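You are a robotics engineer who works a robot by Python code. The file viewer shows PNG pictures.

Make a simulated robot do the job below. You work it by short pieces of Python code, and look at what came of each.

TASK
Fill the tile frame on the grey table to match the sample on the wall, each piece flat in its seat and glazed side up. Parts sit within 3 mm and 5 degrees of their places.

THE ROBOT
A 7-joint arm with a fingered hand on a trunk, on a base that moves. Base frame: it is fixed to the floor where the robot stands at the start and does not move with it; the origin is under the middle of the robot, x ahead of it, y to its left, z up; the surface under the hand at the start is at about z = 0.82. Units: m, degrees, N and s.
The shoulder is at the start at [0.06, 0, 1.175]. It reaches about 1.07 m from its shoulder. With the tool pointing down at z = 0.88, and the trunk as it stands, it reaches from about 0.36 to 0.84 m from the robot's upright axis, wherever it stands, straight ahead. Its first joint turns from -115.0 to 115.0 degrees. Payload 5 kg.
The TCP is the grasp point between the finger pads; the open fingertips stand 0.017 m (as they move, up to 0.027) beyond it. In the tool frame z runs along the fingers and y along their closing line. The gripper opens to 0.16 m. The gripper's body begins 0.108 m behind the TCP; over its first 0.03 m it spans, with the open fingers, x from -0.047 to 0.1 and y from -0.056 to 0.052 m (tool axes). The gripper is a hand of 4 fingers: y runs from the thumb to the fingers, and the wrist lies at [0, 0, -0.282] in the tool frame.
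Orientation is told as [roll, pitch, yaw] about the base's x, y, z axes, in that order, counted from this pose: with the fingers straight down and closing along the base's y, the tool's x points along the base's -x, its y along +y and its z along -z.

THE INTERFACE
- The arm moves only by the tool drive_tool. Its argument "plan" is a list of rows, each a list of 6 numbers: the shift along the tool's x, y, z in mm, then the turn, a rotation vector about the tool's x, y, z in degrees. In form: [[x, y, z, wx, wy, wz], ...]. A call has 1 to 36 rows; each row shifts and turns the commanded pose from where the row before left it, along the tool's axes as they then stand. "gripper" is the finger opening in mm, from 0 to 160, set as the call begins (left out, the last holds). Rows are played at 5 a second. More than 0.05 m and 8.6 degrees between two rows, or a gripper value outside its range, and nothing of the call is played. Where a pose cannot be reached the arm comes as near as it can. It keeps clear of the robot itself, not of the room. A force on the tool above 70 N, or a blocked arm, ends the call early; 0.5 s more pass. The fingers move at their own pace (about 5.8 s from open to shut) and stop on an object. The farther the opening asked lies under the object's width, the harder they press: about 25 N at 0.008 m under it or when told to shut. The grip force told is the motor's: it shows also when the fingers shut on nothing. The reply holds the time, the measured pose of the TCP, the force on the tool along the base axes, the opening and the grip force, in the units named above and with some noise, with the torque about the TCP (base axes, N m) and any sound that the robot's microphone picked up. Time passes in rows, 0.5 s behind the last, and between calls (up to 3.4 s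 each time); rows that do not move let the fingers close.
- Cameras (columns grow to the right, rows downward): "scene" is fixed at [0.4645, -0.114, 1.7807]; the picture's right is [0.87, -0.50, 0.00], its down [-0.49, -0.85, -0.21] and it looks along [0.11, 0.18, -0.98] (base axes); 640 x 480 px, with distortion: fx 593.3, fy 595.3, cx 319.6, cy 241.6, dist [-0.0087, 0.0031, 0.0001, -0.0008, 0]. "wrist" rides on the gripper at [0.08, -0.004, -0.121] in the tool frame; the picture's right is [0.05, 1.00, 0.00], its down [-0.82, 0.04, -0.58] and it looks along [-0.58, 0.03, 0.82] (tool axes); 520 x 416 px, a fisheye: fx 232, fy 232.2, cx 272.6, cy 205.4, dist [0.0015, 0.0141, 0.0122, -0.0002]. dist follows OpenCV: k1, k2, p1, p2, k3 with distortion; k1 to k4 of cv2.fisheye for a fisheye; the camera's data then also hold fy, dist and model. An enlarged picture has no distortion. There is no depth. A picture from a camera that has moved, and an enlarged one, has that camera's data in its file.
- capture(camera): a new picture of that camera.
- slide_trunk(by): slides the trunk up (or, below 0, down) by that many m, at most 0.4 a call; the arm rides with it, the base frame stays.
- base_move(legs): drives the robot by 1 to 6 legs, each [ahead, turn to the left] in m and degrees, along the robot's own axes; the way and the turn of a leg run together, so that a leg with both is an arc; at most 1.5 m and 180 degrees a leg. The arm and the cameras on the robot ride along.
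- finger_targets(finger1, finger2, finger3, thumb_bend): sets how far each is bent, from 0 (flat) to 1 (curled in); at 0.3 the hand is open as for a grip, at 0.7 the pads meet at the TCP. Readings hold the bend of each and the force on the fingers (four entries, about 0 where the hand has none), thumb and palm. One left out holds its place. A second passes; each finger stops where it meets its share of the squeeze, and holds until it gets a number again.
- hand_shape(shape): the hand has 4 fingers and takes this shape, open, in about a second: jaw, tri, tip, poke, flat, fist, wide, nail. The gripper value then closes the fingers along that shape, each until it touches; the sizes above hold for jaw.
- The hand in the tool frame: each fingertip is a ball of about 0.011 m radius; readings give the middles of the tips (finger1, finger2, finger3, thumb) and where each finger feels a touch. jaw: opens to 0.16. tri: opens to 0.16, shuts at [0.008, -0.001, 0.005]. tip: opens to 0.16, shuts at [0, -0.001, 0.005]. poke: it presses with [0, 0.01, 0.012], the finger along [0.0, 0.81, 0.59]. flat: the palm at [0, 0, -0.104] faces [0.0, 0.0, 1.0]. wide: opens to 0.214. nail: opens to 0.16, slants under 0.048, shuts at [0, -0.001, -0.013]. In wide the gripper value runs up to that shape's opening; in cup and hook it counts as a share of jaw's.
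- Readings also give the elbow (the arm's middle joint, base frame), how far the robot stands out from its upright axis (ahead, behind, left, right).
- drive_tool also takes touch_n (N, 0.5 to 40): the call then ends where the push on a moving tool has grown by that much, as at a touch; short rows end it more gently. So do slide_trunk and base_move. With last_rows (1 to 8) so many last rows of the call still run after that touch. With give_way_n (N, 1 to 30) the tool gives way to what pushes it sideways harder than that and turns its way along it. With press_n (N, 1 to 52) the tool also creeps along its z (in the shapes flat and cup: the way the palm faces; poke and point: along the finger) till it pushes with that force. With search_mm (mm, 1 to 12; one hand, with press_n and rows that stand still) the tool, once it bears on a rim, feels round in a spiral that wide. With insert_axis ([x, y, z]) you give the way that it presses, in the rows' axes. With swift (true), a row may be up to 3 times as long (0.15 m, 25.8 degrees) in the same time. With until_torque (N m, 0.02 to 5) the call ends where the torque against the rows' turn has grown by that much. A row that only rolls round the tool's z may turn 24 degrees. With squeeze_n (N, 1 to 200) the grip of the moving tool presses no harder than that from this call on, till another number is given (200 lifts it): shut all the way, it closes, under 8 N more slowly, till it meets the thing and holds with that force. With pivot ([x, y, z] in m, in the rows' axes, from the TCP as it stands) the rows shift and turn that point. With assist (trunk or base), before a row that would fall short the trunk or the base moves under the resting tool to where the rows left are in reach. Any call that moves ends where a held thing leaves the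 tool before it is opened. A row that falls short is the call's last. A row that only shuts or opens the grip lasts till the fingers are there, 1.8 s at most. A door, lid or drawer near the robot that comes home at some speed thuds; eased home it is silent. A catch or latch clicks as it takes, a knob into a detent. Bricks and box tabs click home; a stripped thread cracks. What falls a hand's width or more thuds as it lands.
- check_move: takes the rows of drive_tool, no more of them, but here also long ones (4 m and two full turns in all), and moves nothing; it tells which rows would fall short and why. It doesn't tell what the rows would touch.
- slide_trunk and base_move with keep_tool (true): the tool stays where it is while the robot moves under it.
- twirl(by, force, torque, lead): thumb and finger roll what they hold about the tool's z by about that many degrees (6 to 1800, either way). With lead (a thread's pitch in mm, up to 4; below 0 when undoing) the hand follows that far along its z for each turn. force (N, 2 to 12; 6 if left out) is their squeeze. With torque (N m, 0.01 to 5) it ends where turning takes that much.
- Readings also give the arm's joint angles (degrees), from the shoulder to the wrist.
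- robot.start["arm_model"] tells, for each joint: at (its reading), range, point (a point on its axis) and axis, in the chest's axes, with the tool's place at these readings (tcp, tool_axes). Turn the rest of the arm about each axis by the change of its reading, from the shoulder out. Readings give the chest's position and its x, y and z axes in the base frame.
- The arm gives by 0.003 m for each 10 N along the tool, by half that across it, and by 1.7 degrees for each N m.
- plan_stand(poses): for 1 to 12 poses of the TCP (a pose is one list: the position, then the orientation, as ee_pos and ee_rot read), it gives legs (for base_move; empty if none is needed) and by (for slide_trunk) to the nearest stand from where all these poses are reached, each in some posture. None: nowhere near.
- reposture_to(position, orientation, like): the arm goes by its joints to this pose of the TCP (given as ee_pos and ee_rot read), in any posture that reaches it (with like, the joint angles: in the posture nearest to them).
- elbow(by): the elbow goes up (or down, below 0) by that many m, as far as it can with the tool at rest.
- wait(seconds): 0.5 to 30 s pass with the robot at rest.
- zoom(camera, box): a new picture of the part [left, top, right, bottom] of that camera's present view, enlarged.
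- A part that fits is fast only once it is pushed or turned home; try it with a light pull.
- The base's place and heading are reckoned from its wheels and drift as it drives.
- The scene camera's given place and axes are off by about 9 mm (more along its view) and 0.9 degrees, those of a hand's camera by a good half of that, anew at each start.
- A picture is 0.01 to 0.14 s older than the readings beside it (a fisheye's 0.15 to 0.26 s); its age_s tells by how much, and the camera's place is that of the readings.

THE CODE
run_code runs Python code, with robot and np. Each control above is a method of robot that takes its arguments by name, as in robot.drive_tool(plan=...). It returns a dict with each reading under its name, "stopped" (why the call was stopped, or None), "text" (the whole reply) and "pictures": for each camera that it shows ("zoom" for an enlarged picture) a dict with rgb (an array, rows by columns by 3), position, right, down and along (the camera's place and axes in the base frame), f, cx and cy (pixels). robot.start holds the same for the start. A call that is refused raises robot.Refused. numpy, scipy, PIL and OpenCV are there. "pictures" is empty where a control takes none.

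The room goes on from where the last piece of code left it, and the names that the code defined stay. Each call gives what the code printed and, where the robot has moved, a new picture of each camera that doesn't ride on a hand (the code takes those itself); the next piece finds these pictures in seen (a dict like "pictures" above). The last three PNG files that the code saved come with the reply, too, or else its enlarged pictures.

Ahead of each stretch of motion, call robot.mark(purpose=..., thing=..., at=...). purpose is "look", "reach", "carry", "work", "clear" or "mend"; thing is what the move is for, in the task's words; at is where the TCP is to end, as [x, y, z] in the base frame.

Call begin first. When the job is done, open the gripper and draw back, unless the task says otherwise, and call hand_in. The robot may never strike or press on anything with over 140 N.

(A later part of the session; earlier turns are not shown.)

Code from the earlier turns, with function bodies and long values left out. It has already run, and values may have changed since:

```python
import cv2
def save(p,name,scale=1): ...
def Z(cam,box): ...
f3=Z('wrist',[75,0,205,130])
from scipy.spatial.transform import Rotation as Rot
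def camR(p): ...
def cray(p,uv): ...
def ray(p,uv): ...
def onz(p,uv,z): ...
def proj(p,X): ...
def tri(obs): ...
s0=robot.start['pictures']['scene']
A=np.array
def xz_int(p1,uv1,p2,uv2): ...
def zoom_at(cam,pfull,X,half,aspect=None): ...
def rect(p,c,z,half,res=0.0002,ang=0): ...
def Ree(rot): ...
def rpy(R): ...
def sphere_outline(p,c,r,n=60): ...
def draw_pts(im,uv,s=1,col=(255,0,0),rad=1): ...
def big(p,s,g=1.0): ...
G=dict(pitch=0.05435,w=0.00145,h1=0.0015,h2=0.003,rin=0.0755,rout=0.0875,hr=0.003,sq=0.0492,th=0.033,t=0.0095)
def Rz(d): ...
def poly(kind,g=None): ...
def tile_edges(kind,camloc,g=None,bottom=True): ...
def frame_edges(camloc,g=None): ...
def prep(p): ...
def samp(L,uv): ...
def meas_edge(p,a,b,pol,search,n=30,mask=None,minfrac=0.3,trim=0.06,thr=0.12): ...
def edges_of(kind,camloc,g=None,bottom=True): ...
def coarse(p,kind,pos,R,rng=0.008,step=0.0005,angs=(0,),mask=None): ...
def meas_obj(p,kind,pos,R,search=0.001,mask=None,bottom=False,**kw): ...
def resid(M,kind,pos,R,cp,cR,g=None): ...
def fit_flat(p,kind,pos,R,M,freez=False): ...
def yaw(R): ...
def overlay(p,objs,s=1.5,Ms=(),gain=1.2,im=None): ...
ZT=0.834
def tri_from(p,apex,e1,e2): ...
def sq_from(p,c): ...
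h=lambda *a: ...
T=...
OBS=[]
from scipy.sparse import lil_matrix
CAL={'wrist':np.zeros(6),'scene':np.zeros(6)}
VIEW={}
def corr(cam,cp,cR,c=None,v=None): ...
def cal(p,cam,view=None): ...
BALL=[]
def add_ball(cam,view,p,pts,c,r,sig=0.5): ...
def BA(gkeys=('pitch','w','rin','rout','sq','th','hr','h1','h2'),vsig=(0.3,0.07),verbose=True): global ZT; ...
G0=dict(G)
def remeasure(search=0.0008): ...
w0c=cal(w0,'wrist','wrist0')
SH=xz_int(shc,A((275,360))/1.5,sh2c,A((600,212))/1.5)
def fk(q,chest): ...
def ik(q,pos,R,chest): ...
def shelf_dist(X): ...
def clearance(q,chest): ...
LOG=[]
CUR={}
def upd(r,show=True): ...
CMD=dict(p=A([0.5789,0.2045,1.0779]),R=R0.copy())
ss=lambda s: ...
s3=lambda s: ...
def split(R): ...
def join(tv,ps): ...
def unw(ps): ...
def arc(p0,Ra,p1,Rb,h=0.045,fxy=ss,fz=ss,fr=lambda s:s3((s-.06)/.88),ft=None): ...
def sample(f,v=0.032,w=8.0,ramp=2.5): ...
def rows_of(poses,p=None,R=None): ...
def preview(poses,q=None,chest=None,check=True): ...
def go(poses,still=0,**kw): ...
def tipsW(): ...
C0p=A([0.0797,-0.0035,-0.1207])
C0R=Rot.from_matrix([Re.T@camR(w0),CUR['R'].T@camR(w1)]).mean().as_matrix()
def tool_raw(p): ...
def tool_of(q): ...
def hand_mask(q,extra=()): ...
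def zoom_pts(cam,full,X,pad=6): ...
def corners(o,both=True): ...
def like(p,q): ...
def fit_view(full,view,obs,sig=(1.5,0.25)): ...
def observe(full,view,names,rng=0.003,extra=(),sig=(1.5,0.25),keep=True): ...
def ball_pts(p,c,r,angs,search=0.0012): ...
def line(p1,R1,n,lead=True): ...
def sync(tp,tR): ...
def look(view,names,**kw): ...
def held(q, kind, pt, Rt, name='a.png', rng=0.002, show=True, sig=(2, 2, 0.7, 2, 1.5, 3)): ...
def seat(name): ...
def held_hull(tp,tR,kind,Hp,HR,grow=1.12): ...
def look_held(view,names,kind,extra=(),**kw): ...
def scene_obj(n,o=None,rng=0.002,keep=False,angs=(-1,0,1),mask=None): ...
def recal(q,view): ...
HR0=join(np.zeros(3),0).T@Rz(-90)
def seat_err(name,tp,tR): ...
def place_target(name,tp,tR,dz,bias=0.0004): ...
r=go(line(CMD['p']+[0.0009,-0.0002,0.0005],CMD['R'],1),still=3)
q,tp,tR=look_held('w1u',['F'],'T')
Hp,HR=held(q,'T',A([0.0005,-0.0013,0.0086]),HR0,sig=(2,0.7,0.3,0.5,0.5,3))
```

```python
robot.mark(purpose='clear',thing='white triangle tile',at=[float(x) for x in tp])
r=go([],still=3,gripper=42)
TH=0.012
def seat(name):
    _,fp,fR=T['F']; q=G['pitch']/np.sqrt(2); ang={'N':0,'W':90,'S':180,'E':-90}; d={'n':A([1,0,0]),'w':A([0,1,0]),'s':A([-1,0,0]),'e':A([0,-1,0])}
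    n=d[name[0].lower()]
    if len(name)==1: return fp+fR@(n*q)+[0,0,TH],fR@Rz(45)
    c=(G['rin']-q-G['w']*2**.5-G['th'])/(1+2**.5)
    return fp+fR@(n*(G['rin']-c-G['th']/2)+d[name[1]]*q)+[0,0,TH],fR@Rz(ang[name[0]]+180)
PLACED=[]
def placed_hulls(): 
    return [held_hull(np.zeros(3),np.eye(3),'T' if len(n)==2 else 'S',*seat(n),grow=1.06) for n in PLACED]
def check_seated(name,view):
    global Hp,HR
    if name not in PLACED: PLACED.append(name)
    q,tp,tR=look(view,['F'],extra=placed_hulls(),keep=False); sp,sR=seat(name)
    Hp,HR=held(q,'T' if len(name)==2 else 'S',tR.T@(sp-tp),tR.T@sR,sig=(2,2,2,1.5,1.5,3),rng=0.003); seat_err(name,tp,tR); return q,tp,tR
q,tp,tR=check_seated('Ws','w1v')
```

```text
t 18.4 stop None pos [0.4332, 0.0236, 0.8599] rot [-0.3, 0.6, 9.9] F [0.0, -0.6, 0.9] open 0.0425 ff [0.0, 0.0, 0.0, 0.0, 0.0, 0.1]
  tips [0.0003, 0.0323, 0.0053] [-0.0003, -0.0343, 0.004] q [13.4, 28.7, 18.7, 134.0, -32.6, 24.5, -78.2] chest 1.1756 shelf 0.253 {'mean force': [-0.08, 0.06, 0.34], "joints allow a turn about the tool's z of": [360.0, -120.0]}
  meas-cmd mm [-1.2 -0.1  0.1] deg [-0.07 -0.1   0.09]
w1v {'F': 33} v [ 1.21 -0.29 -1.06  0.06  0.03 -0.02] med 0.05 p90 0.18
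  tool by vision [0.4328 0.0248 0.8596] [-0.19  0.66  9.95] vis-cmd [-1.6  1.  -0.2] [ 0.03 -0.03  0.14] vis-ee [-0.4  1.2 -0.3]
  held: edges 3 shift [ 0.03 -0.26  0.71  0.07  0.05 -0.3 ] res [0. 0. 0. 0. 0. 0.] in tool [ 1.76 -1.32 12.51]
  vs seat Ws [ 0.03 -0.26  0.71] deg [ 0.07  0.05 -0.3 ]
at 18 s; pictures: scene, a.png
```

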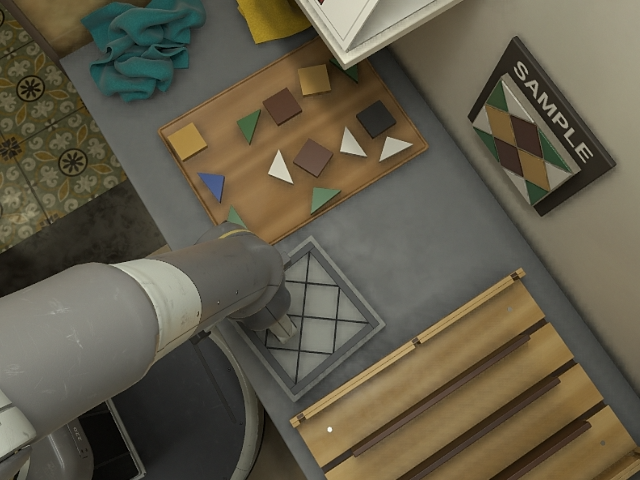

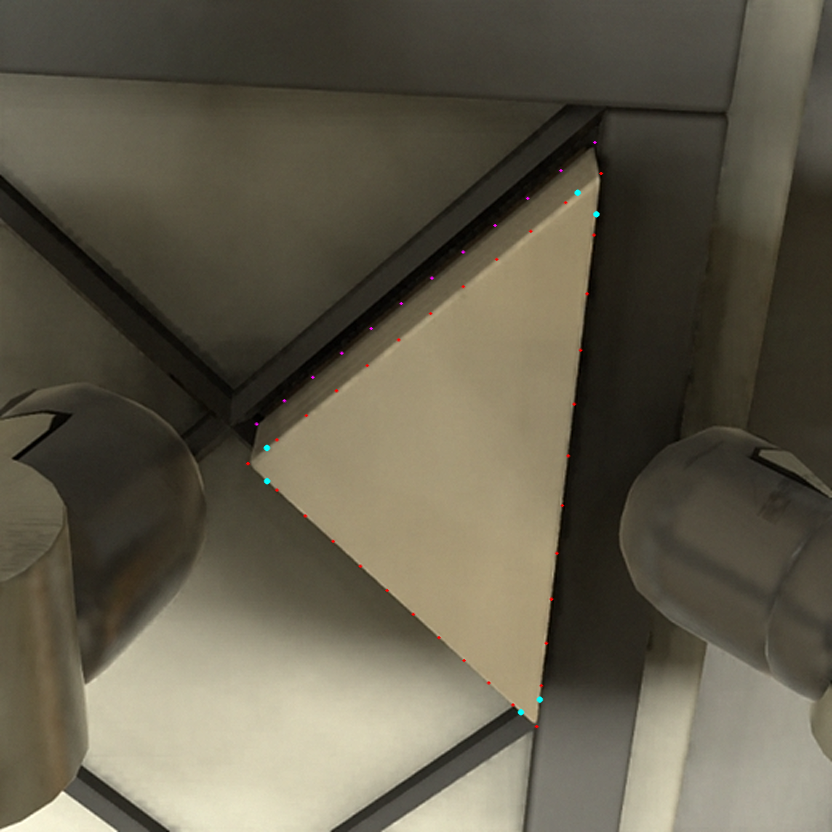

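```python
for l in LOG: print(l['t'],l['bend'],l['fingertips'][0],l['finger_force'])
import inspect
TOUCH=[('w1g',0,0.0,0.0068),('w1u',1,0.0043,0.0187)]
def BA(gkeys=('pitch','w','rin','rout','sq','th','hr','h1','h2'),vsig=(1.0,0.1),verbose=True):
    global ZT
    names=sorted({o['name'] for o in OBS}); views=sorted({o['view'] for o in OBS if o['cam']=='wrist'})
    idx={}; x0=[]
    def add(k,v): idx[k]=np.arange(len(x0),len(x0)+len(v)); x0.extend(v)
    add('wrist',CAL['wrist']); add('scene',CAL['scene']); add('g',[G[k]*1000 for k in gkeys]); add('z',[ZT*1000,T['F'][1][2]*1000])
    for n in names: add(('o',n),[T[n][1][0]*1000,T[n][1][1]*1000,yaw(T[n][2])])
    for v in views: add(('v',v),VIEW.get(v,np.zeros(6)))
    x0=A(x0); gp=A([G0[k]*1000 for k in gkeys])
    def blocks(x):
        g=dict(G); g.update({k:v/1000 for k,v in zip(gkeys,x[idx['g']])}); z=x[idx['z']]; cams={}
        def cam(o):
            if o['view'] not in cams: cams[o['view']]=corr(o['cam'],o['cp'],o['cR'],x[idx[o['cam']]],x[idx[('v',o['view'])]] if ('v',o['view']) in idx else None)
            return cams[o['view']]
        for o in OBS:
            q=x[idx[('o',o['name'])]]; cp,cR=cam(o)
            yield resid(o['M'],o['kind'],A([q[0],q[1],z[int(o['kind']=='F')]])/1000,Rz(q[2]),cp,cR,g)/0.15,[o['cam'],'g','z',('o',o['name']),('v',o['view'])]
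        for b in BALL:
            cp,cR=cam(b); yield (np.linalg.norm(np.cross(b['rays']@cR.T,b['c']-cp),axis=1)-b['r'])*1000/b['sig'],[b['cam'],('v',b['view'])]
        mp,mR=corr('wrist',C0p,C0R,x[idx['wrist']])
        for v,i,off,tz in TOUCH:
            cp,cR=cams[v]; R=cR@mR.T; yield A([((cp-R@mp)[2]-tz-off)*1000-z[i]])/0.15,['wrist','z',('v',v)]
        yield x[idx['wrist']]/A([4,4,7,.5,.5,.5]),['wrist']
        yield x[idx['scene']]/A([7,7,12,.8,.8,.8]),['scene']
        yield (x[idx['g']]-gp)/1.0,['g']
        for v in views: yield x[idx[('v',v)]]/np.repeat(vsig,3),[('v',v)]
    bl=list(blocks(x0)); S=lil_matrix((sum(len(b[0]) for b in bl),len(x0)),dtype=int); i=0
    for r_,ks in bl:
        for k in ks:
            if k in idx and len(r_): S[i:i+len(r_),idx[k]]=1
        i+=len(r_)
    f=lambda x:np.concatenate([b[0] for b in blocks(x)])
    from scipy.optimize._numdiff import approx_derivative, group_columns
    grp=group_columns(S); x=x0.copy(); nobs=sum(len(b[0]) for b in bl[:len(OBS)])
    for it in range(6):
        r_=f(x)
        if it in (0,2): J=approx_derivative(f,x,method='2-point',abs_step=1e-4,f0=r_,sparsity=(S,grp)).toarray()
        w=np.ones(len(r_)); w[:nobs]=1/(1+(r_[:nobs]/1.5)**2); Hs=J.T@(J*w[:,None])+1e-6*np.eye(len(x))
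        x=x-np.linalg.solve(Hs,J.T@(w*r_))
    sd=np.sqrt(np.diag(np.linalg.inv(Hs))); r_=f(x)
    CAL['wrist']=x[idx['wrist']]; CAL['scene']=x[idx['scene']]; G.update({k:v/1000 for k,v in zip(gkeys,x[idx['g']])}); z=x[idx['z']]; ZT=z[0]/1000
    for n in names:
        q=x[idx[('o',n)]]; T[n][1]=A([q[0],q[1],z[int(T[n][0]=='F')]])/1000; T[n][2]=Rz(q[2])
    for v in views: VIEW[v]=x[idx[('v',v)]]
    if verbose:
        print('med |res| mm',np.median(abs(r_[:nobs]))*.15,'90%',np.percentile(abs(r_[:nobs]),90)*.15)
        for k in ('wrist','scene','z','g'): print(k,x[idx[k]].round(2),'+-',sd[idx[k]].round(2))
BA(); print({k:v.round(1) for k,v in VIEW.items()})
s0c=cal(s0,'scene'); zz=cal(Z('scene',[60,0,440,285]),'scene')
im=rect(zz,(0.62,0.32),0.835,0.26,0.0005)
for xx in np.arange(0.4,0.86,0.05):
    v=int((0.88-xx)/0.0005); cv2.line(im,(0,v),(20,v),(255,0,0)); cv2.putText(im,'%.2f'%xx,(22,v+4),0,0.45,(255,0,0))
for yy in np.arange(0.1,0.56,0.05):
    u=int((0.58-yy)/0.0005); cv2.line(im,(u,1020),(u,1040),(255,0,0)); cv2.putText(im,'%.2f'%yy,(u-16,1015),0,0.45,(255,0,0))
save(im,'a.png')
f3c=cal(f3,'wrist','wrist0')
print('rack',tri([(s0c,(291,419)),(f3c,A((245,404))/2)]),tri([(s0c,(415,340)),(f3c,A((615,1020))/2)]))
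```

```text
0.0 [0.3, 0.3, 0.3, 0.3] [0.0299, 0.0902, 0.0077] 0.0
0.9 [0.03, 0.3, 0.03, 0.25] [0.0295, 0.1227, -0.012] 0.1
5.3 [0.02, 0.59, 0.02, 0.59] [0.0298, 0.1246, -0.0155] 0.1
8.0 [0.02, 0.59, 0.02, 0.59] [0.0298, 0.1246, -0.0155] 0.0
8.9 [0.11, 0.63, 0.11, 0.62] [0.0299, 0.1142, -0.006] 3.6
10.0 [0.18, 0.63, 0.18, 0.62] [0.0303, 0.1055, -0.0009] 3.9
13.5 [0.18, 0.63, 0.18, 0.62] [0.0303, 0.1055, -0.0009] 3.5
14.6 [0.18, 0.64, 0.18, 0.62] [0.0303, 0.1055, -0.0009] 4.7
15.1 [0.18, 0.63, 0.18, 0.62] [0.0303, 0.1055, -0.0009] 4.5
15.6 [0.18, 0.63, 0.18, 0.62] [0.0303, 0.1055, -0.0009] 3.9
16.5 [0.18, 0.63, 0.18, 0.62] [0.0303, 0.1055, -0.0009] 4.6
18.4 [0.02, 0.6, 0.02, 0.6] [0.0303, 0.1246, -0.0144] 0.0
med |res| mm 0.05250783364530726 90% 0.15181353687870305
wrist [  2.88  -0.54 -13.62   0.    -0.29  -0.08] +- [0.27 0.16 0.37 0.05 0.09 0.1 ]
scene [ 0.64 -2.68  4.51 -0.3  -0.37 -0.27] +- [0.98 1.02 1.9  0.06 0.06 0.13]
z [837.8  836.41] +- [0.45 0.45]
g [53.35  1.46 74.01 86.   49.13 32.67  4.29  1.8   4.08] +- [0.11 0.02 0.15 0.18 0.11 0.08 0.06 0.09 0.04]
{'wrist0': array([ 0. , -1.5,  0.8, -0. ,  0.1,  0. ]), 'w1h': array([ 0.1,  1.1, -0.5, -0.1, -0. , -0. ]), 'w1g': array([ 0.4,  0.9,  1.7,  0. , -0. , -0.1]), 'w1c': array([ 1.4,  0. ,  1.8,  0.2, -0.1, -0.1]), 'w1l': array([ 1.5,  0.3, -0.8,  0.2,  0. ,  0. ]), 'w1p': array([0.8, 1.1, 0. , 0. , 0. , 0. ]), 'w1q': array([ 0.6,  0.9, -0.3, -0. ,  0.1,  0. ]), 'w1r': array([ 2.5, -0.4, -0.7, -0. ,  0.2,  0. ]), 'w1s': array([ 2.5, -0.4, -0.7, -0. ,  0.2,  0. ]), 'w1t': array([ 2.1,  0.1, -0.6, -0. ,  0.2,  0. ]), 'w1u': array([ 1.6,  0.6, -0.2, -0. ,  0. , -0.1]), 'w1v': array([ 1.2, -0.3, -1.1,  0.1,  0. , -0. ])}
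rack (array([ 0.3891, -0.1511,  0.8748]), array([0.0014, 0.0014])) (array([ 0.607 , -0.1441,  0.8716]), array([0.001, 0.001]))
at 18 s; pictures: a.png
```

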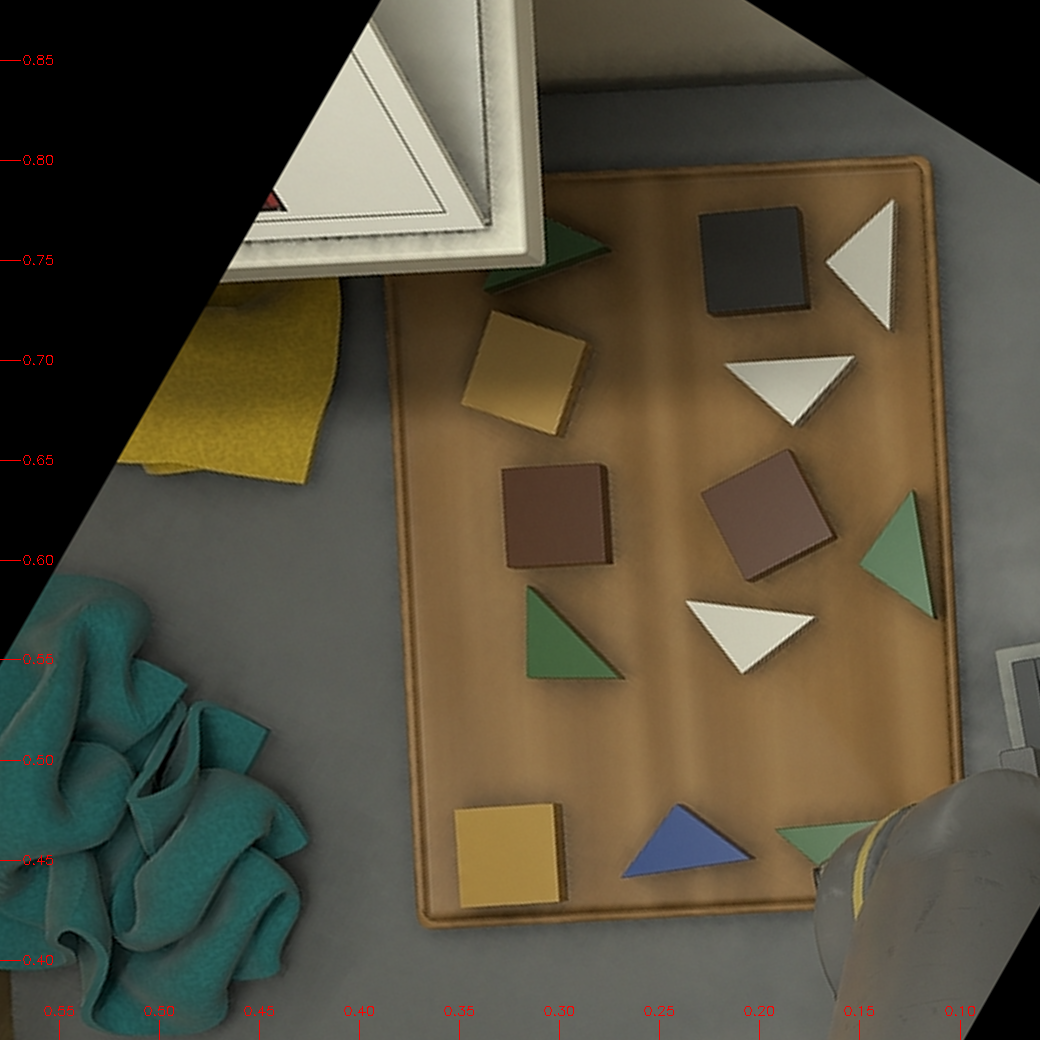

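```python
RW=Rz(2.7)
def shelf_dist(X):
    X=np.atleast_2d(X); return np.linalg.norm(np.maximum((SH-X)@RW,0),axis=1).min()
def prism_dist(X,P2,top):
    X=np.atleast_2d(X); d=A([-cv2.pointPolygonTest((P2[:,:2]*1000).astype(np.float32),(float(x[0]*1000),float(x[1]*1000)),True)/1000 for x in X]); dz=X[:,2]-top
    return np.where((d<0)&(dz<0),np.maximum(d,dz),np.hypot(np.maximum(d,0),np.maximum(dz,0)))
box=lambda x0,x1,y0,y1:A([[x0,y0],[x1,y0],[x1,y1],[x0,y1]])
GONE=['w1']
def obstacles(skip=()):
    O={n:(corners(o,False),ZT) for n,o in T.items() if n!='F' and n not in GONE and n not in skip}
    for n in PLACED: O[n]=(corners(('T' if len(n)==2 else 'S',*seat(n)),False),seat(n)[0][2])
    O['frame']=(corners(T['F']),T['F'][1][2]+0.0043); O['tray']=(A([[0.428,0.096],[0.802,0.114],[0.79,0.39],[0.416,0.372]]),ZT-TH)
    O['rack']=(A([[0.38,-0.149],[0.85,-0.13],[0.85,-0.5],[0.38,-0.5]]),0.876); O['teal']=(box(0.36,0.59,0.42,0.6),0.865); O['yellow']=(box(0.635,0.84,0.405,0.6),0.838)
    return O
def hand_spheres(op):
    yf=op/2+0.010; yt=-op/2-0.013; S=[('f2',(0,yf,.006),.011),('th',(0,yt,.004),.013),('f2dip',(0,yf+.016,-.016),.015),('thdip',(0,yt-.012,-.022),.017),('cam',(.092,0,-.135),.03),('palm',(0,0,-.135),.062)]
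    for s in (1,-1): S+=[('f2n',(s*.004,yf-.001,.0177),.001),('thn',(s*.005,yt-.0046,.0178),.001),('thn2',(s*.005,yt-.010,.010),.002),('f2n2',(s*.004,yf+.006,.013),.002),('f13',(s*.03,.125,-.0155),.013),('f13d',(s*.03,.108,-.037),.014)]
    return S
def hand_clear(poses,op,skip=(),tile=None,top=5):
    O=obstacles(skip); S=hand_spheres(op)
    if tile:
        P=poly(tile[0]); P=np.r_[P,(P+np.roll(P,1,0))/2]-[0,0,TH]; S=S+[('tile',tuple(x),0) for x in P@tile[2].T+tile[1]]
    C=A([s[1] for s in S]); rr=A([s[2] for s in S]); best={}
    for i,(p,R) in enumerate(poses):
        X=C@R.T+p; D={n:prism_dist(X,*o)-rr for n,o in O.items()}
        D['wall']=((A([0.835,0.30,0])-X)@RW)[:,0]-rr-0.035*(X[:,1]<0.08); D['shelf']=A([shelf_dist(x) for x in X])-rr
        for n,d in D.items():
            if n not in best or d.min()<best[n][0]: best[n]=(d.min(),S[d.argmin()][0],i)
    print('  clear:',', '.join('%s %.1f(%s@%d)'%(n,b[0]*1000,b[1],b[2]) for n,b in sorted(best.items(),key=lambda kv:kv[1][0])[:top]))
def grasp_pose(n,ang,lean=0,at=(0,0),hgt=0.0035):
    # ang: thumb->finger direction in the tile's axes; lean>0 moves the wrist towards the tool's +x (camera side); at: middle of the gap in the tile's axes
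    k,pos,R=T[n]; Rv=join(np.zeros(3),yaw(R)+ang-90); Rg=Rv@Rot.from_euler('y',-lean,degrees=True).as_matrix()
    return pos+R@[at[0],at[1],hgt]-Rg@[0,-0.0006,0.006],Rg
def seat_pose(n,name,pg,Rg,turn=None):
    k,pos,R=T[n]; hp=Rg.T@(pos-pg); hR=Rg.T@R; sp,sR=seat(name)
    if k=='S': sR=Rz(90*round((turn-yaw(sR@R.T))/90))@sR
    Rp=sR@hR.T; return sp-Rp@hp,Rp,hp,hR
q,tp,tR=look('x',['F'],extra=placed_hulls(),keep=False); sync(tp,tR)
pg,Rg=grasp_pose('g3',0); path=sample(arc(CMD['p'],CMD['R'],pg+[0,0,0.016],Rg,h=0.04)); qq=preview(path); hand_clear(path,0.042); hand_clear([(pg,Rg)],0.042)
pp,Rp,hp,hR=seat_pose('g3','Es',pg,Rg); print(pp,rpy(Rp))
p2=sample(arc(pg,Rg,pp+[0,0,0.010],Rp,h=0.045)); preview(p2,qq,check=False); hand_clear(p2[2:],0.032,['g3'],('T',hp,hR))
```

```text
x {'F': 33} v [ 1.46  0.6  -0.33  0.03  0.03 -0.03] med 0.05 p90 0.17
  tool by vision [0.4339 0.0253 0.8595] [-0.19  0.62  9.95] vis-cmd [-0.5  1.5 -0.3] [ 0.03 -0.06  0.14] vis-ee [ 0.7  1.7 -0.4]
14 rows; shelf min 0.092 end 0.093 q [-11.  48.  28.  96. -44.  51. -94.]
every row is in reach
fingertips at the last pose, as now bent (base frame): [[0.443, 0.369, 0.877], [0.529, 0.325, 0.858], [0.485, 0.411, 0.878], [0.576, 0.278, 0.86]]
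  clear: teal 2.2(f13@13), frame 5.9(f2n@0), Ws 8.1(th@0), g3 13.8(f2@13), b2 16.5(thn@13)
  clear: teal -6.7(f13@0), tray 2.7(thn@0), g3 4.7(f2@0), b2 10.1(thn2@0), o1 20.5(f13@0)
[ 0.4509 -0.0882  0.8579] [0.     0.     9.8035]
17 rows; shelf min 0.094 end 0.317 q [ 31.  30.  20. 130. -32.  28. -98.]
  clear: rack 5.1(thdip@14), frame 5.7(tile@14), Ws 22.0(f13@14), w2 28.7(thn@0), b2 29.8(tile@0)
at 18 s; pictures: scene, 146_zoom.png
```

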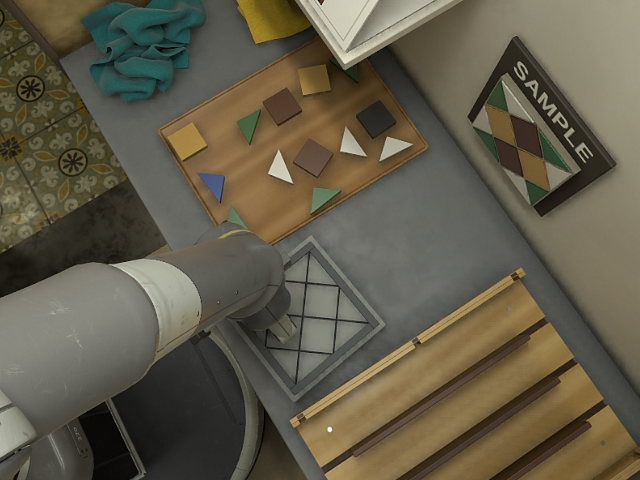

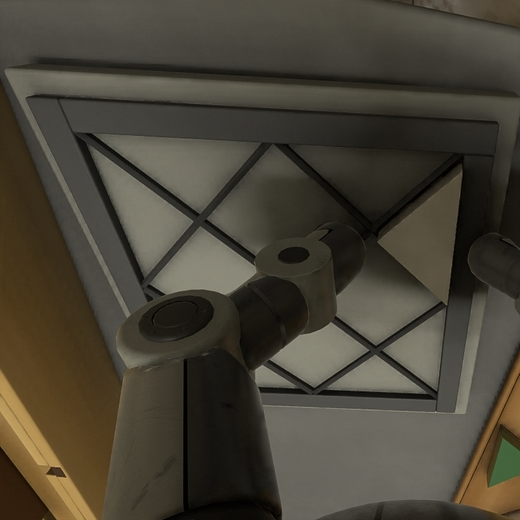

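```python
pz=like(Z('wrist',[110,140,410,300]),q); save(big(pz,2,1.6),'a.png')
pr=like(Z('wrist',[10,100,170,290]),q); im=big(pr,2,1.5)
ps_=cal(Z('scene',[275,320,435,440]),'scene'); im2=big(ps_,1.5)
save(im,'b.png'); save(im2,'c.png'); print(CUR['fingertips'])
```

```text
[[0.0303, 0.1246, -0.0144], [0.0003, 0.0323, 0.0053], [-0.0298, 0.1239, -0.014], [-0.0003, -0.0343, 0.004]]
at 18 s; pictures: a.png, b.png, c.png
```

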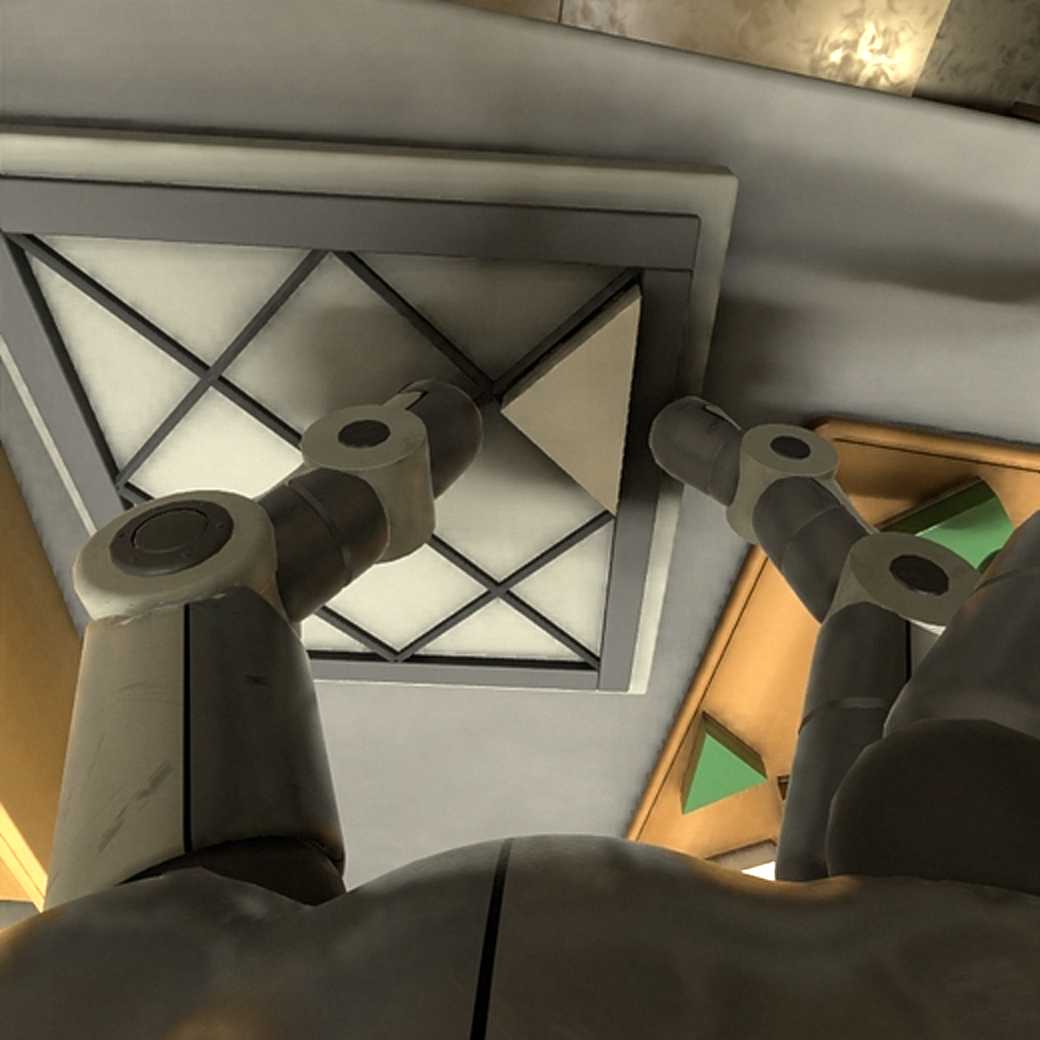

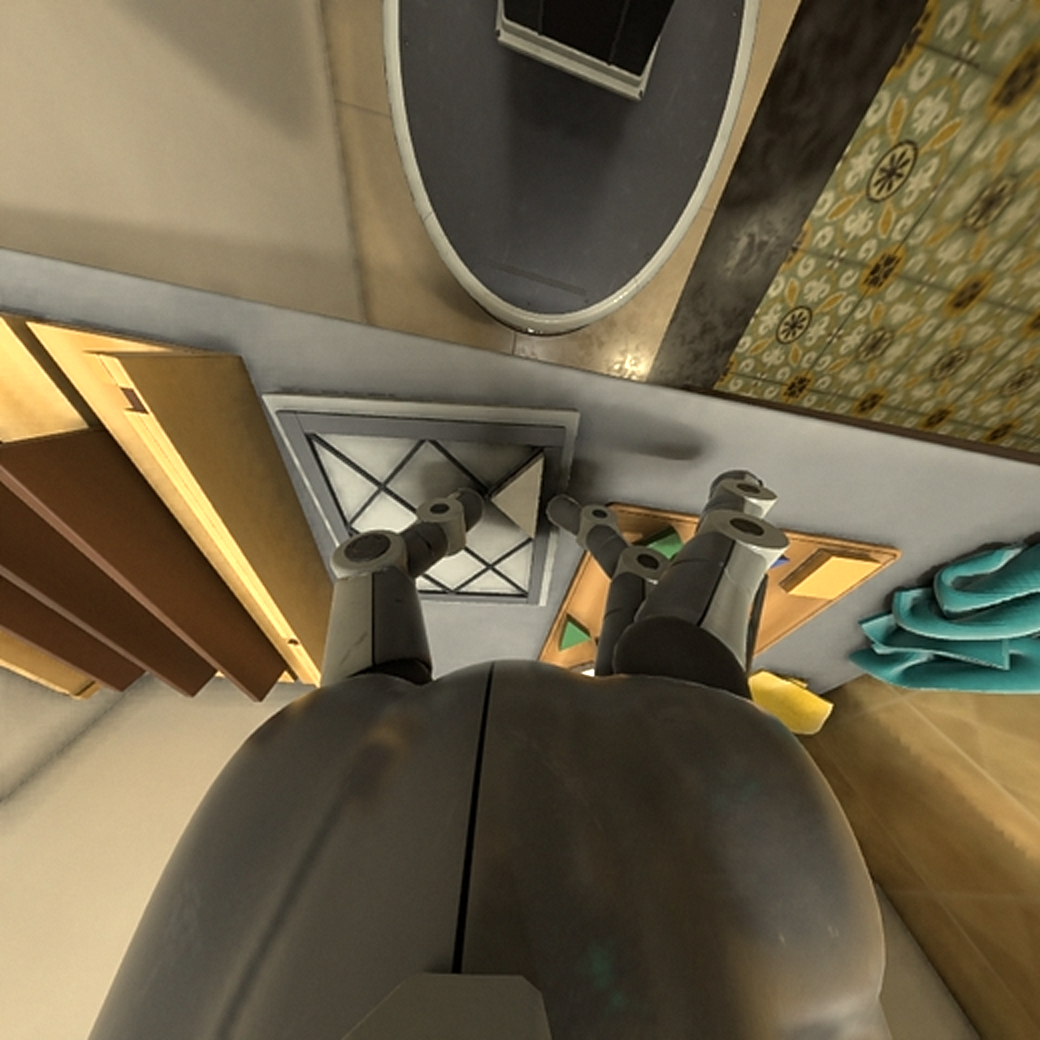

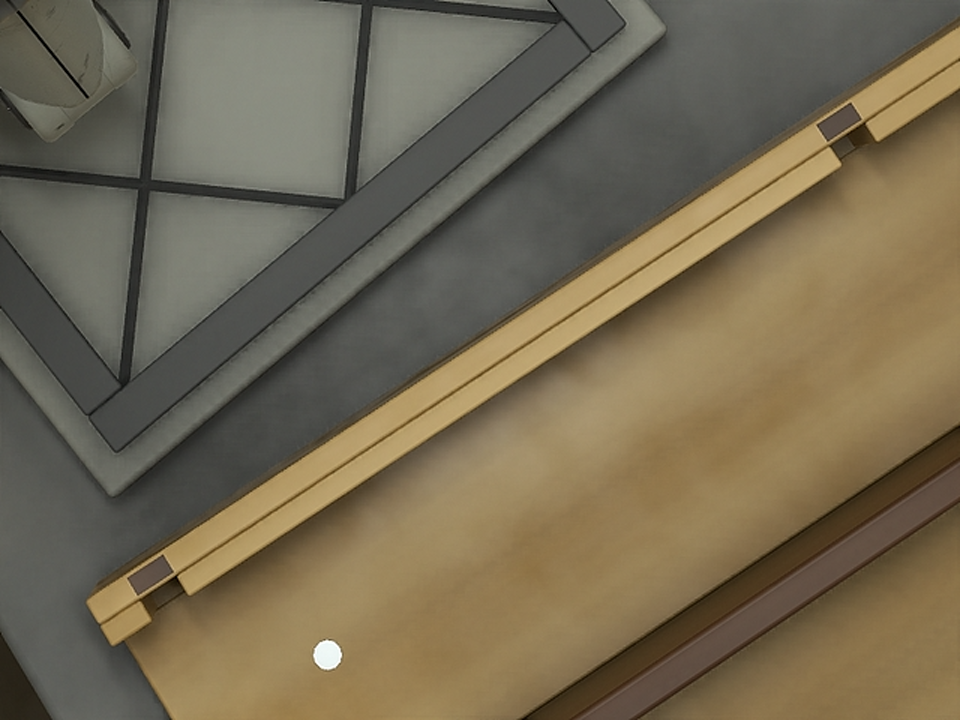

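```python
def on_toolx(p,uv,x):
    o=tR.T@(p['position']-tp); d=ray(p,uv)@tR; return o+d*((x-o[0])/d[:,0])[:,None]
print('thumb dip',on_toolx(pz,A([(364,434),(302,448)])/2,0.014),'pip',on_toolx(pz,A([(172,540),(74,585)])/2,0.016))
print('finger dip',on_toolx(pz,A([(790,448),(838,462)])/2,0.0115),'pip',on_toolx(pz,A([(918,574)])/2,0.0125))
c,e=tri([(ps_,A((87,600))/1.5),(pr,A((117,353))/2)]); print(c,e)
c2,e=tri([(ps_,A((818,125))/1.5),(pr,A((294,639))/2)]); print(c2,e)
print(onz(ps_,A([(87,600),(450,358),(818,125)])/1.5,c[2]))
print('teal',tri([(s0c,(188,67)),(w0c,A((826,191))/2)]))
```

```text
thumb dip [[ 0.014  -0.0421 -0.0195]
 [ 0.014  -0.0526 -0.0255]] pip [[ 0.016  -0.0622 -0.0554]
 [ 0.016  -0.071  -0.0656]]
finger dip [[ 0.0115  0.0487 -0.0138]
 [ 0.0115  0.0578 -0.0184]] pip [[ 0.0125  0.0601 -0.0526]]
[ 0.3868 -0.1522  0.8724] [0.0008 0.0008]
[ 0.6022 -0.1423  0.8751] [0.0003 0.0003]
[[ 0.3876 -0.1519  0.8724]
 [ 0.4937 -0.1459  0.8724]
 [ 0.6027 -0.1422  0.8724]]
teal (array([0.5142, 0.4631, 0.8073]), array([0.0025, 0.0025]))
at 18 s; pictures: none, as the robot has not moved
```

```python
_ob=obstacles
def obstacles(skip=()):
    O=_ob(skip); O['teal']=(A([(0.36,0.47),(0.39,0.435),(0.425,0.426),(0.46,0.424),(0.49,0.445),(0.515,0.444),(0.54,0.48),(0.59,0.51),(0.59,0.6),(0.36,0.6)]),0.86)
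    O['rack']=(A([[0.386,-0.1515],[0.85,-0.1305],[0.85,-0.5],[0.386,-0.5]]),0.875); return O
def hand_spheres(op):
    yf=op/2+0.010; yt=-op/2-0.013; S=[('f2',(0,yf,.006),.011),('th',(0,yt,.004),.013),('f2dip',(0,yf+.017,-.014),.012),('thdip',(0,yt-.009,-.0195),.014),('thpip',(0,yt-.029,-.055),.016),('cam',(.092,0,-.135),.03),('palm',(0,0,-.135),.062)]
    for s in (1,-1): S+=[('f2n',(s*.004,yf-.001,.0177),.001),('thn',(s*.005,yt-.0046,.0178),.001),('thn2',(s*.005,yt-.010,.010),.002),('f2n2',(s*.004,yf+.006,.013),.002),('f13',(s*.03,.125,-.0155),.013),('f13d',(s*.03,.108,-.037),.014)]
    return S
def tray_names(p,skip=(),n=6):
    c=[k for k in T if k!='F' and k not in GONE and k not in skip]; return sorted(c,key=lambda k:np.linalg.norm(T[k][1]-p))[:n]
fl=lambda v:[round(float(x),4) for x in v]
robot.mark(purpose='reach',thing='green triangle tile',at=fl(pg))
r=go(path,still=2,gripper=42)
q,tp,tR=look('g3h',tray_names(pg))
save(overlay(q,[T[n] for n in T if n not in GONE],2),'a.png')
```

```text
t 21.9 stop None pos [0.5532, 0.3041, 0.8625] rot [-0.1, -0.1, 45.1] F [0.0, 0.5, 0.8] open 0.0425 ff [0.1, 0.0, 0.1, 0.0, 0.0, 0.0]
  tips [0.0003, 0.0323, 0.0053] [-0.0003, -0.0343, 0.004] q [-10.8, 48.2, 28.2, 96.4, -44.2, 50.3, -94.2] chest 1.1756 shelf 0.093 {'mean force': [0.11, -0.19, -0.16], "joints allow a turn about the tool's z of": [360.0, -90.0]}
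  meas-cmd mm [ 1.1  0.1 -0.8] deg [ 0.   -0.14  0.18]
g3h {'g3': 3, 'b2': 3, 'w2': 3, 'o1': 4, 'blue': 3, 'b1': 4} v [-0.04 -1.49 -2.18 -0.03  0.05  0.04] med 0.06 p90 0.20
  tool by vision [0.5522 0.3033 0.8633] [ 0.07 -0.13 45.14] vis-cmd [ 0.1 -0.7  0. ] [ 0.14 -0.04  0.21] vis-ee [-1.  -0.8  0.8]
at 22 s; pictures: scene, a.png
```

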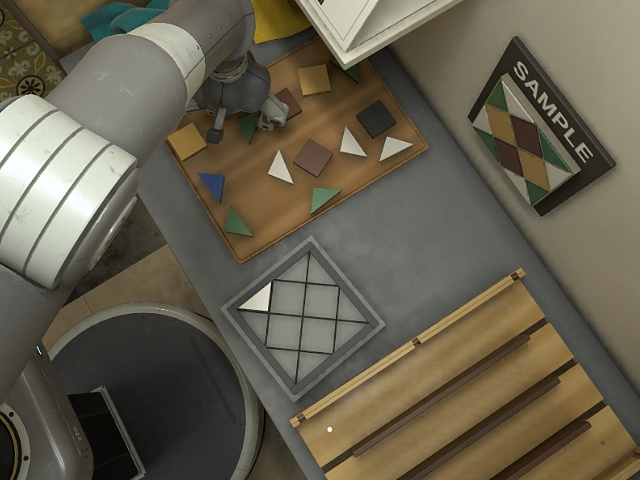

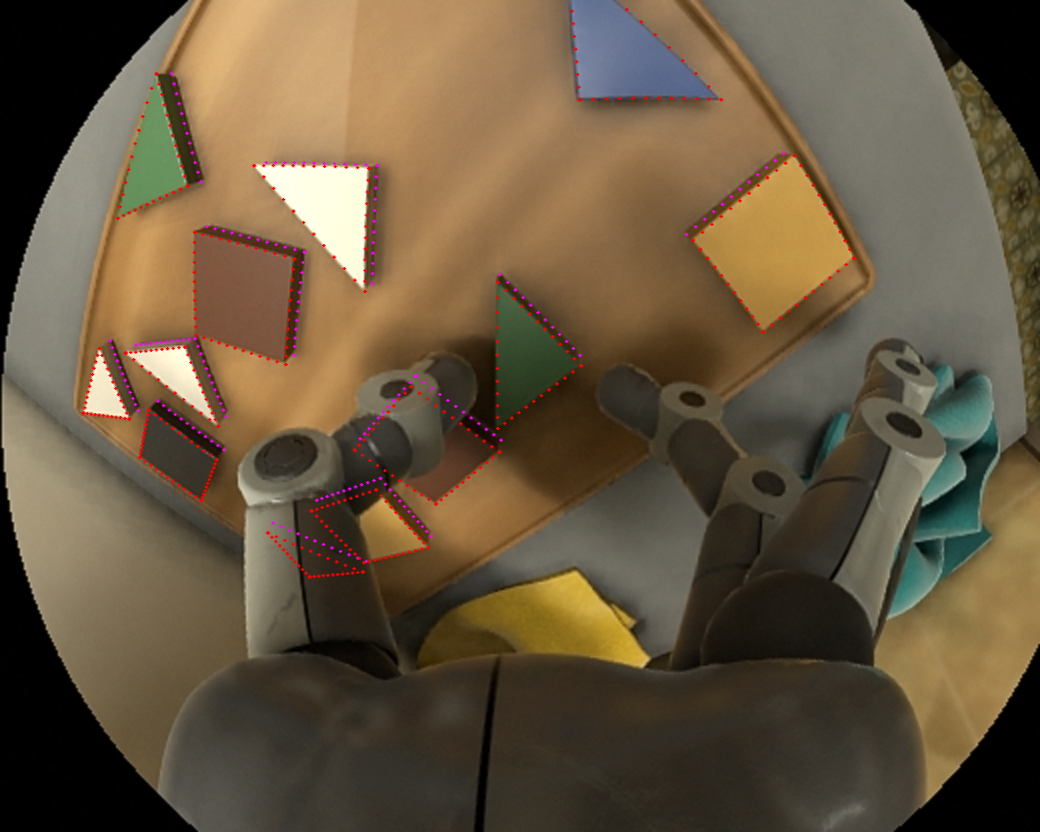

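```python
ps,Rs,pc,M=scene_obj('Ws',('T',*seat('Ws'))); save(overlay(pc,[('T',*seat('Ws'))],1.3,[M]),'b.png')
sync(tp,tR); r=go(line(pg,Rg,4))
r=upd(robot.finger_targets(finger2=0.66,thumb_bend=0.66)); print(r['bend'],r['finger_force'],r['shape'])
q,tp,tR=look('g3c',tray_names(pg,['g3']),keep=False)
Hp,HR=held(q,'T',tR.T@(T['g3'][1]-tp),tR.T@T['g3'][2],sig=(2,2,0.1,0.1,0.1,3))
```

```text
scene Ws 3 d mm [ 0.54 -0.22  0.  ] dyaw -0.32
t 23.0 stop None pos [0.5518, 0.3042, 0.8468] rot [0.0, -0.2, 44.5] F [0.1, 0.1, -0.6] open 0.0425 ff [0.0, 0.0, 0.0, 0.0, 0.0, 0.0]
  tips [0.0003, 0.0323, 0.0053] [-0.0003, -0.0343, 0.004] q [-11.5, 49.7, 27.4, 96.3, -44.5, 48.6, -92.6] chest 1.1756 shelf 0.099 {"joints allow a turn about the tool's z of": [360.0, -90.0]}
  meas-cmd mm [-0.3  0.2 -0.5] deg [ 0.14 -0.14 -0.42]
t 24.3 stop None pos [0.5517, 0.304, 0.8473] rot [0.0, -0.3, 44.5] F [0.4, -0.5, 0.4] open 0.1396 ff [0.0, 0.4, 0.0, 0.1, 0.6, 0.0]
  tips [0.0003, 0.0283, 0.0083] [-0.0002, -0.0266, 0.0053] q [-11.5, 49.7, 27.4, 96.3, -44.5, 48.6, -92.6] chest 1.1756 shelf 0.099 {'mean force': [-0.12, 0.12, 0.16], 'touch': [None, [-0.001, 0.0181, 0.0088], None, [0.0005, -0.0153, 0.0085]]}
[0.02, 0.61, 0.02, 0.64] 0.6 fingers
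g3c {'b2': 3, 'w2': 3, 'o1': 4, 'blue': 3, 'b1': 4} v [ 1.86 -1.41 -0.62  0.02  0.    0.1 ] med 0.05 p90 0.22
  tool by vision [0.551  0.3041 0.847 ] [ 0.07 -0.11 44.61] vis-cmd [-1.1  0.1 -0.3] [ 0.13 -0.02 -0.32] vis-ee [-0.7  0.1 -0.3]
  held: edges 3 shift [ 1.92 -0.14  0.04 -0.03  0.02 -0.17] res [ 0.13 -0.02  0.01  0.14  0.06  0.03] in tool [-0.82  0.48  9.2 ]
at 24 s; pictures: scene, b.png, a.png
```

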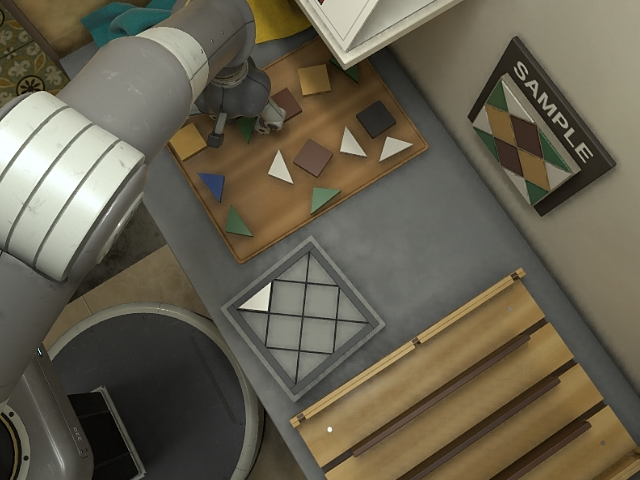

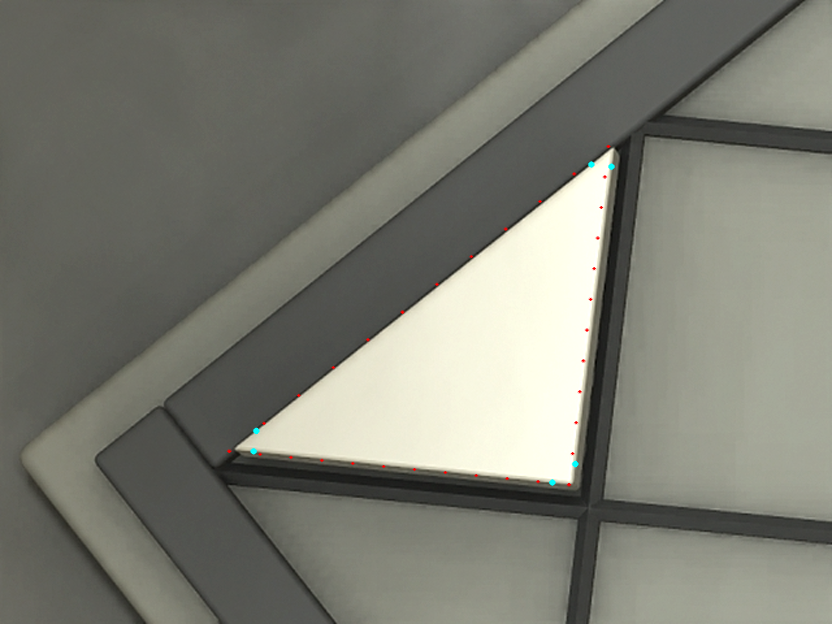

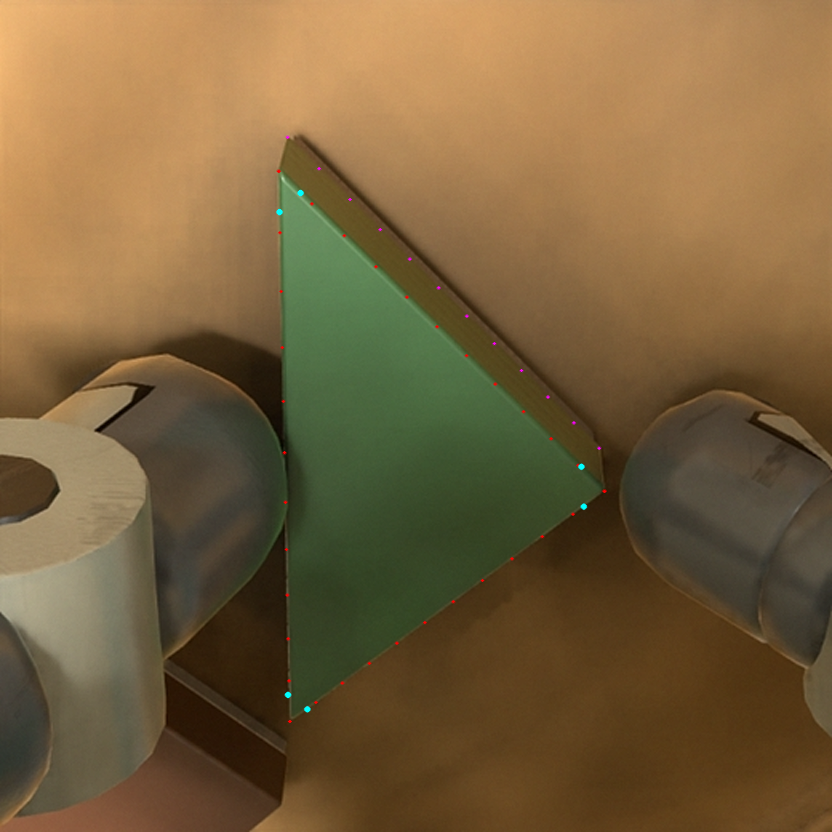

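```python
r=upd(robot.wait(seconds=0.6)); print(r['bend'],r['finger_force'],r['shape'])
q,tp,tR=look('g3c2',tray_names(pg,['g3']),keep=False)
Hp,HR=held(q,'T',Hp,HR,sig=(2,2,0.1,0.1,0.1,3))
```

```text
t 24.9 stop None pos [0.5517, 0.304, 0.8472] rot [0.0, -0.3, 44.5] F [0.5, -1.1, -0.5] open 0.1372 ff [0.0, 3.3, 0.0, 0.0, 3.3, 0.0]
  tips [0.0003, 0.029, 0.0081] [0.0007, -0.0226, 0.0037] q [-11.5, 49.7, 27.4, 96.3, -44.5, 48.6, -92.6] chest 1.1757 shelf 0.099 {'mean force': [0.07, -0.2, 0.18], 'touch': [None, [-0.0005, 0.0193, 0.0092], None, [-0.0002, -0.0127, 0.0078]]}
[0.02, 0.61, 0.02, 0.65] 3.0 fingers
g3c2 {'b2': 2, 'w2': 3, 'o1': 4, 'blue': 3, 'b1': 4} v [ 1.97 -1.36 -0.61  0.04 -0.01  0.08] med 0.05 p90 0.20
  tool by vision [0.551  0.3041 0.8469] [ 0.06 -0.09 44.62] vis-cmd [-1.1  0.2 -0.4] [ 0.1  -0.02 -0.31] vis-ee [-0.7  0.1 -0.3]
  held: edges 3 shift [ 1.92 -0.12  0.02  0.01  0.02 -0.25] res [ 0.18 -0.07 -0.01  0.09 -0.    0.05] in tool [-0.93  2.4   9.18]
at 25 s; pictures: scene, a.png
```

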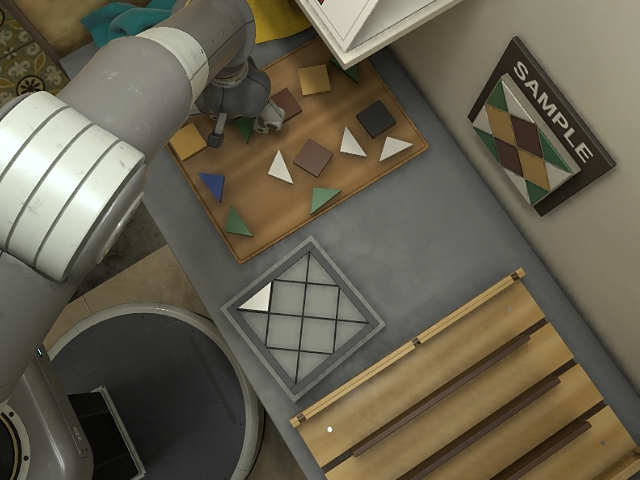

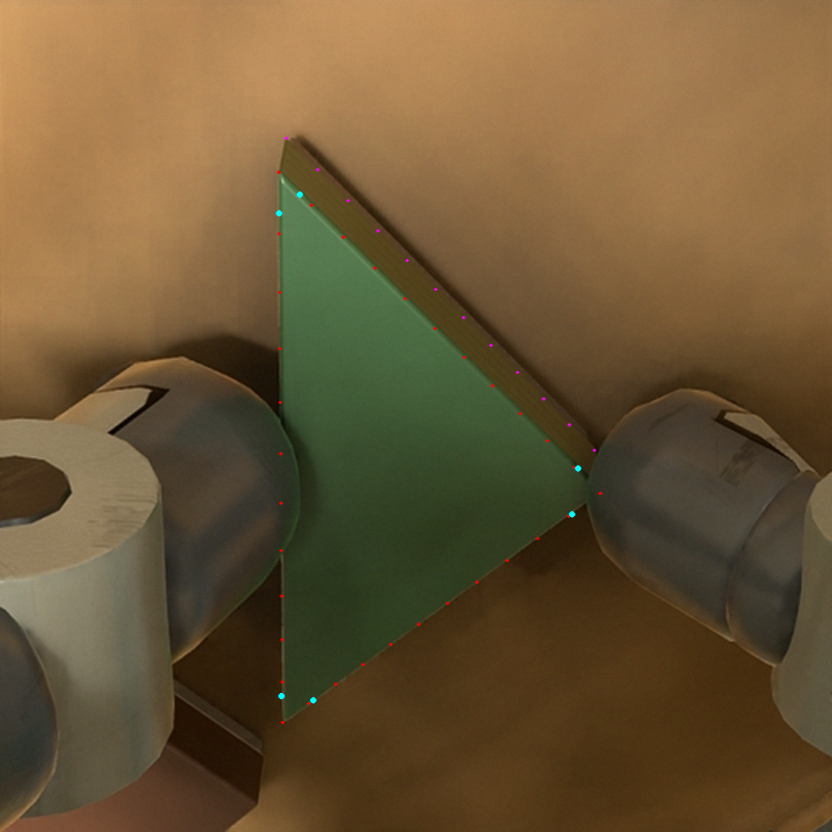

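```python
Hp0,HR0=Hp,HR; GONE.append('g3'); sync(tp,tR)
p1,R1=place_target('Es',tp,tR,0.008)
path=sample(arc(CMD['p'],CMD['R'],p1,R1,h=0.042)); preview(path); hand_clear(path[2:],0.032,[],('T',Hp,HR))
robot.mark(purpose='carry',thing='green triangle tile',at=fl(p1-[0,0,0.005]))
r=go(path,still=2)
q,tp,tR=look_held('g3p',['F'],'T',extra=placed_hulls()); Hp,HR=held(q,'T',Hp0,HR0,sig=(2,0.7,0.3,0.5,0.5,3)); seat_err('Es',tp,tR)
```

```text
17 rows; shelf min 0.096 end 0.320 q [ 32.  30.  20. 130. -32.  27. -98.]
every row is in reach
fingertips at the last pose, as now bent (base frame): [[0.4, 0.025, 0.883], [0.446, -0.064, 0.86], [0.459, 0.035, 0.883], [0.455, -0.115, 0.864]]
  clear: frame 3.7(tile@14), rack 8.2(thdip@14), Ws 19.9(f13@14), w2 26.6(thn@0), b2 30.1(tile@0)
t 28.7 stop None pos [0.4505, -0.0928, 0.8684] rot [-0.5, 0.3, 10.1] F [0.1, 0.8, -0.4] open 0.1365 ff [0.0, 3.3, 0.0, 0.0, 3.1, 0.0]
  tips [0.0003, 0.029, 0.0081] [0.0007, -0.0226, 0.0037] q [31.0, 29.4, 19.7, 129.8, -32.0, 28.3, -98.1] chest 1.1757 shelf 0.318 {'mean force': [0.07, 0.12, -0.14], 'touch': [None, [-0.0007, 0.0208, 0.0091], None, [0.0002, -0.0126, 0.0077]], "joints allow a turn about the tool's z of": [360.0, -100.0]}
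  meas-cmd mm [ 0.1 -1.8  2.8] deg [-0.62  0.28  0.19]
g3p {'F': 29} v [ 2.83  0.93 -0.08 -0.14  0.12  0.08] med 0.06 p90 0.24
  tool by vision [ 0.4518 -0.0909  0.8684] [-0.32  0.31  9.99] vis-cmd [1.4 0.  2.9] [-0.44  0.33  0.08] vis-ee [1.3 1.9 0. ]
  held: edges 3 shift [ 0.98 -0.05 -0.04 -0.06  0.96  0.25] res [ 0.07 -0.08 -0.07  0.06  0.04 -0.04] in tool [-0.98  3.37  9.22]
  vs seat Es [ 1.1  -1.41 10.79] deg [0.34 1.39 0.33]
at 29 s; pictures: scene, a.png
```

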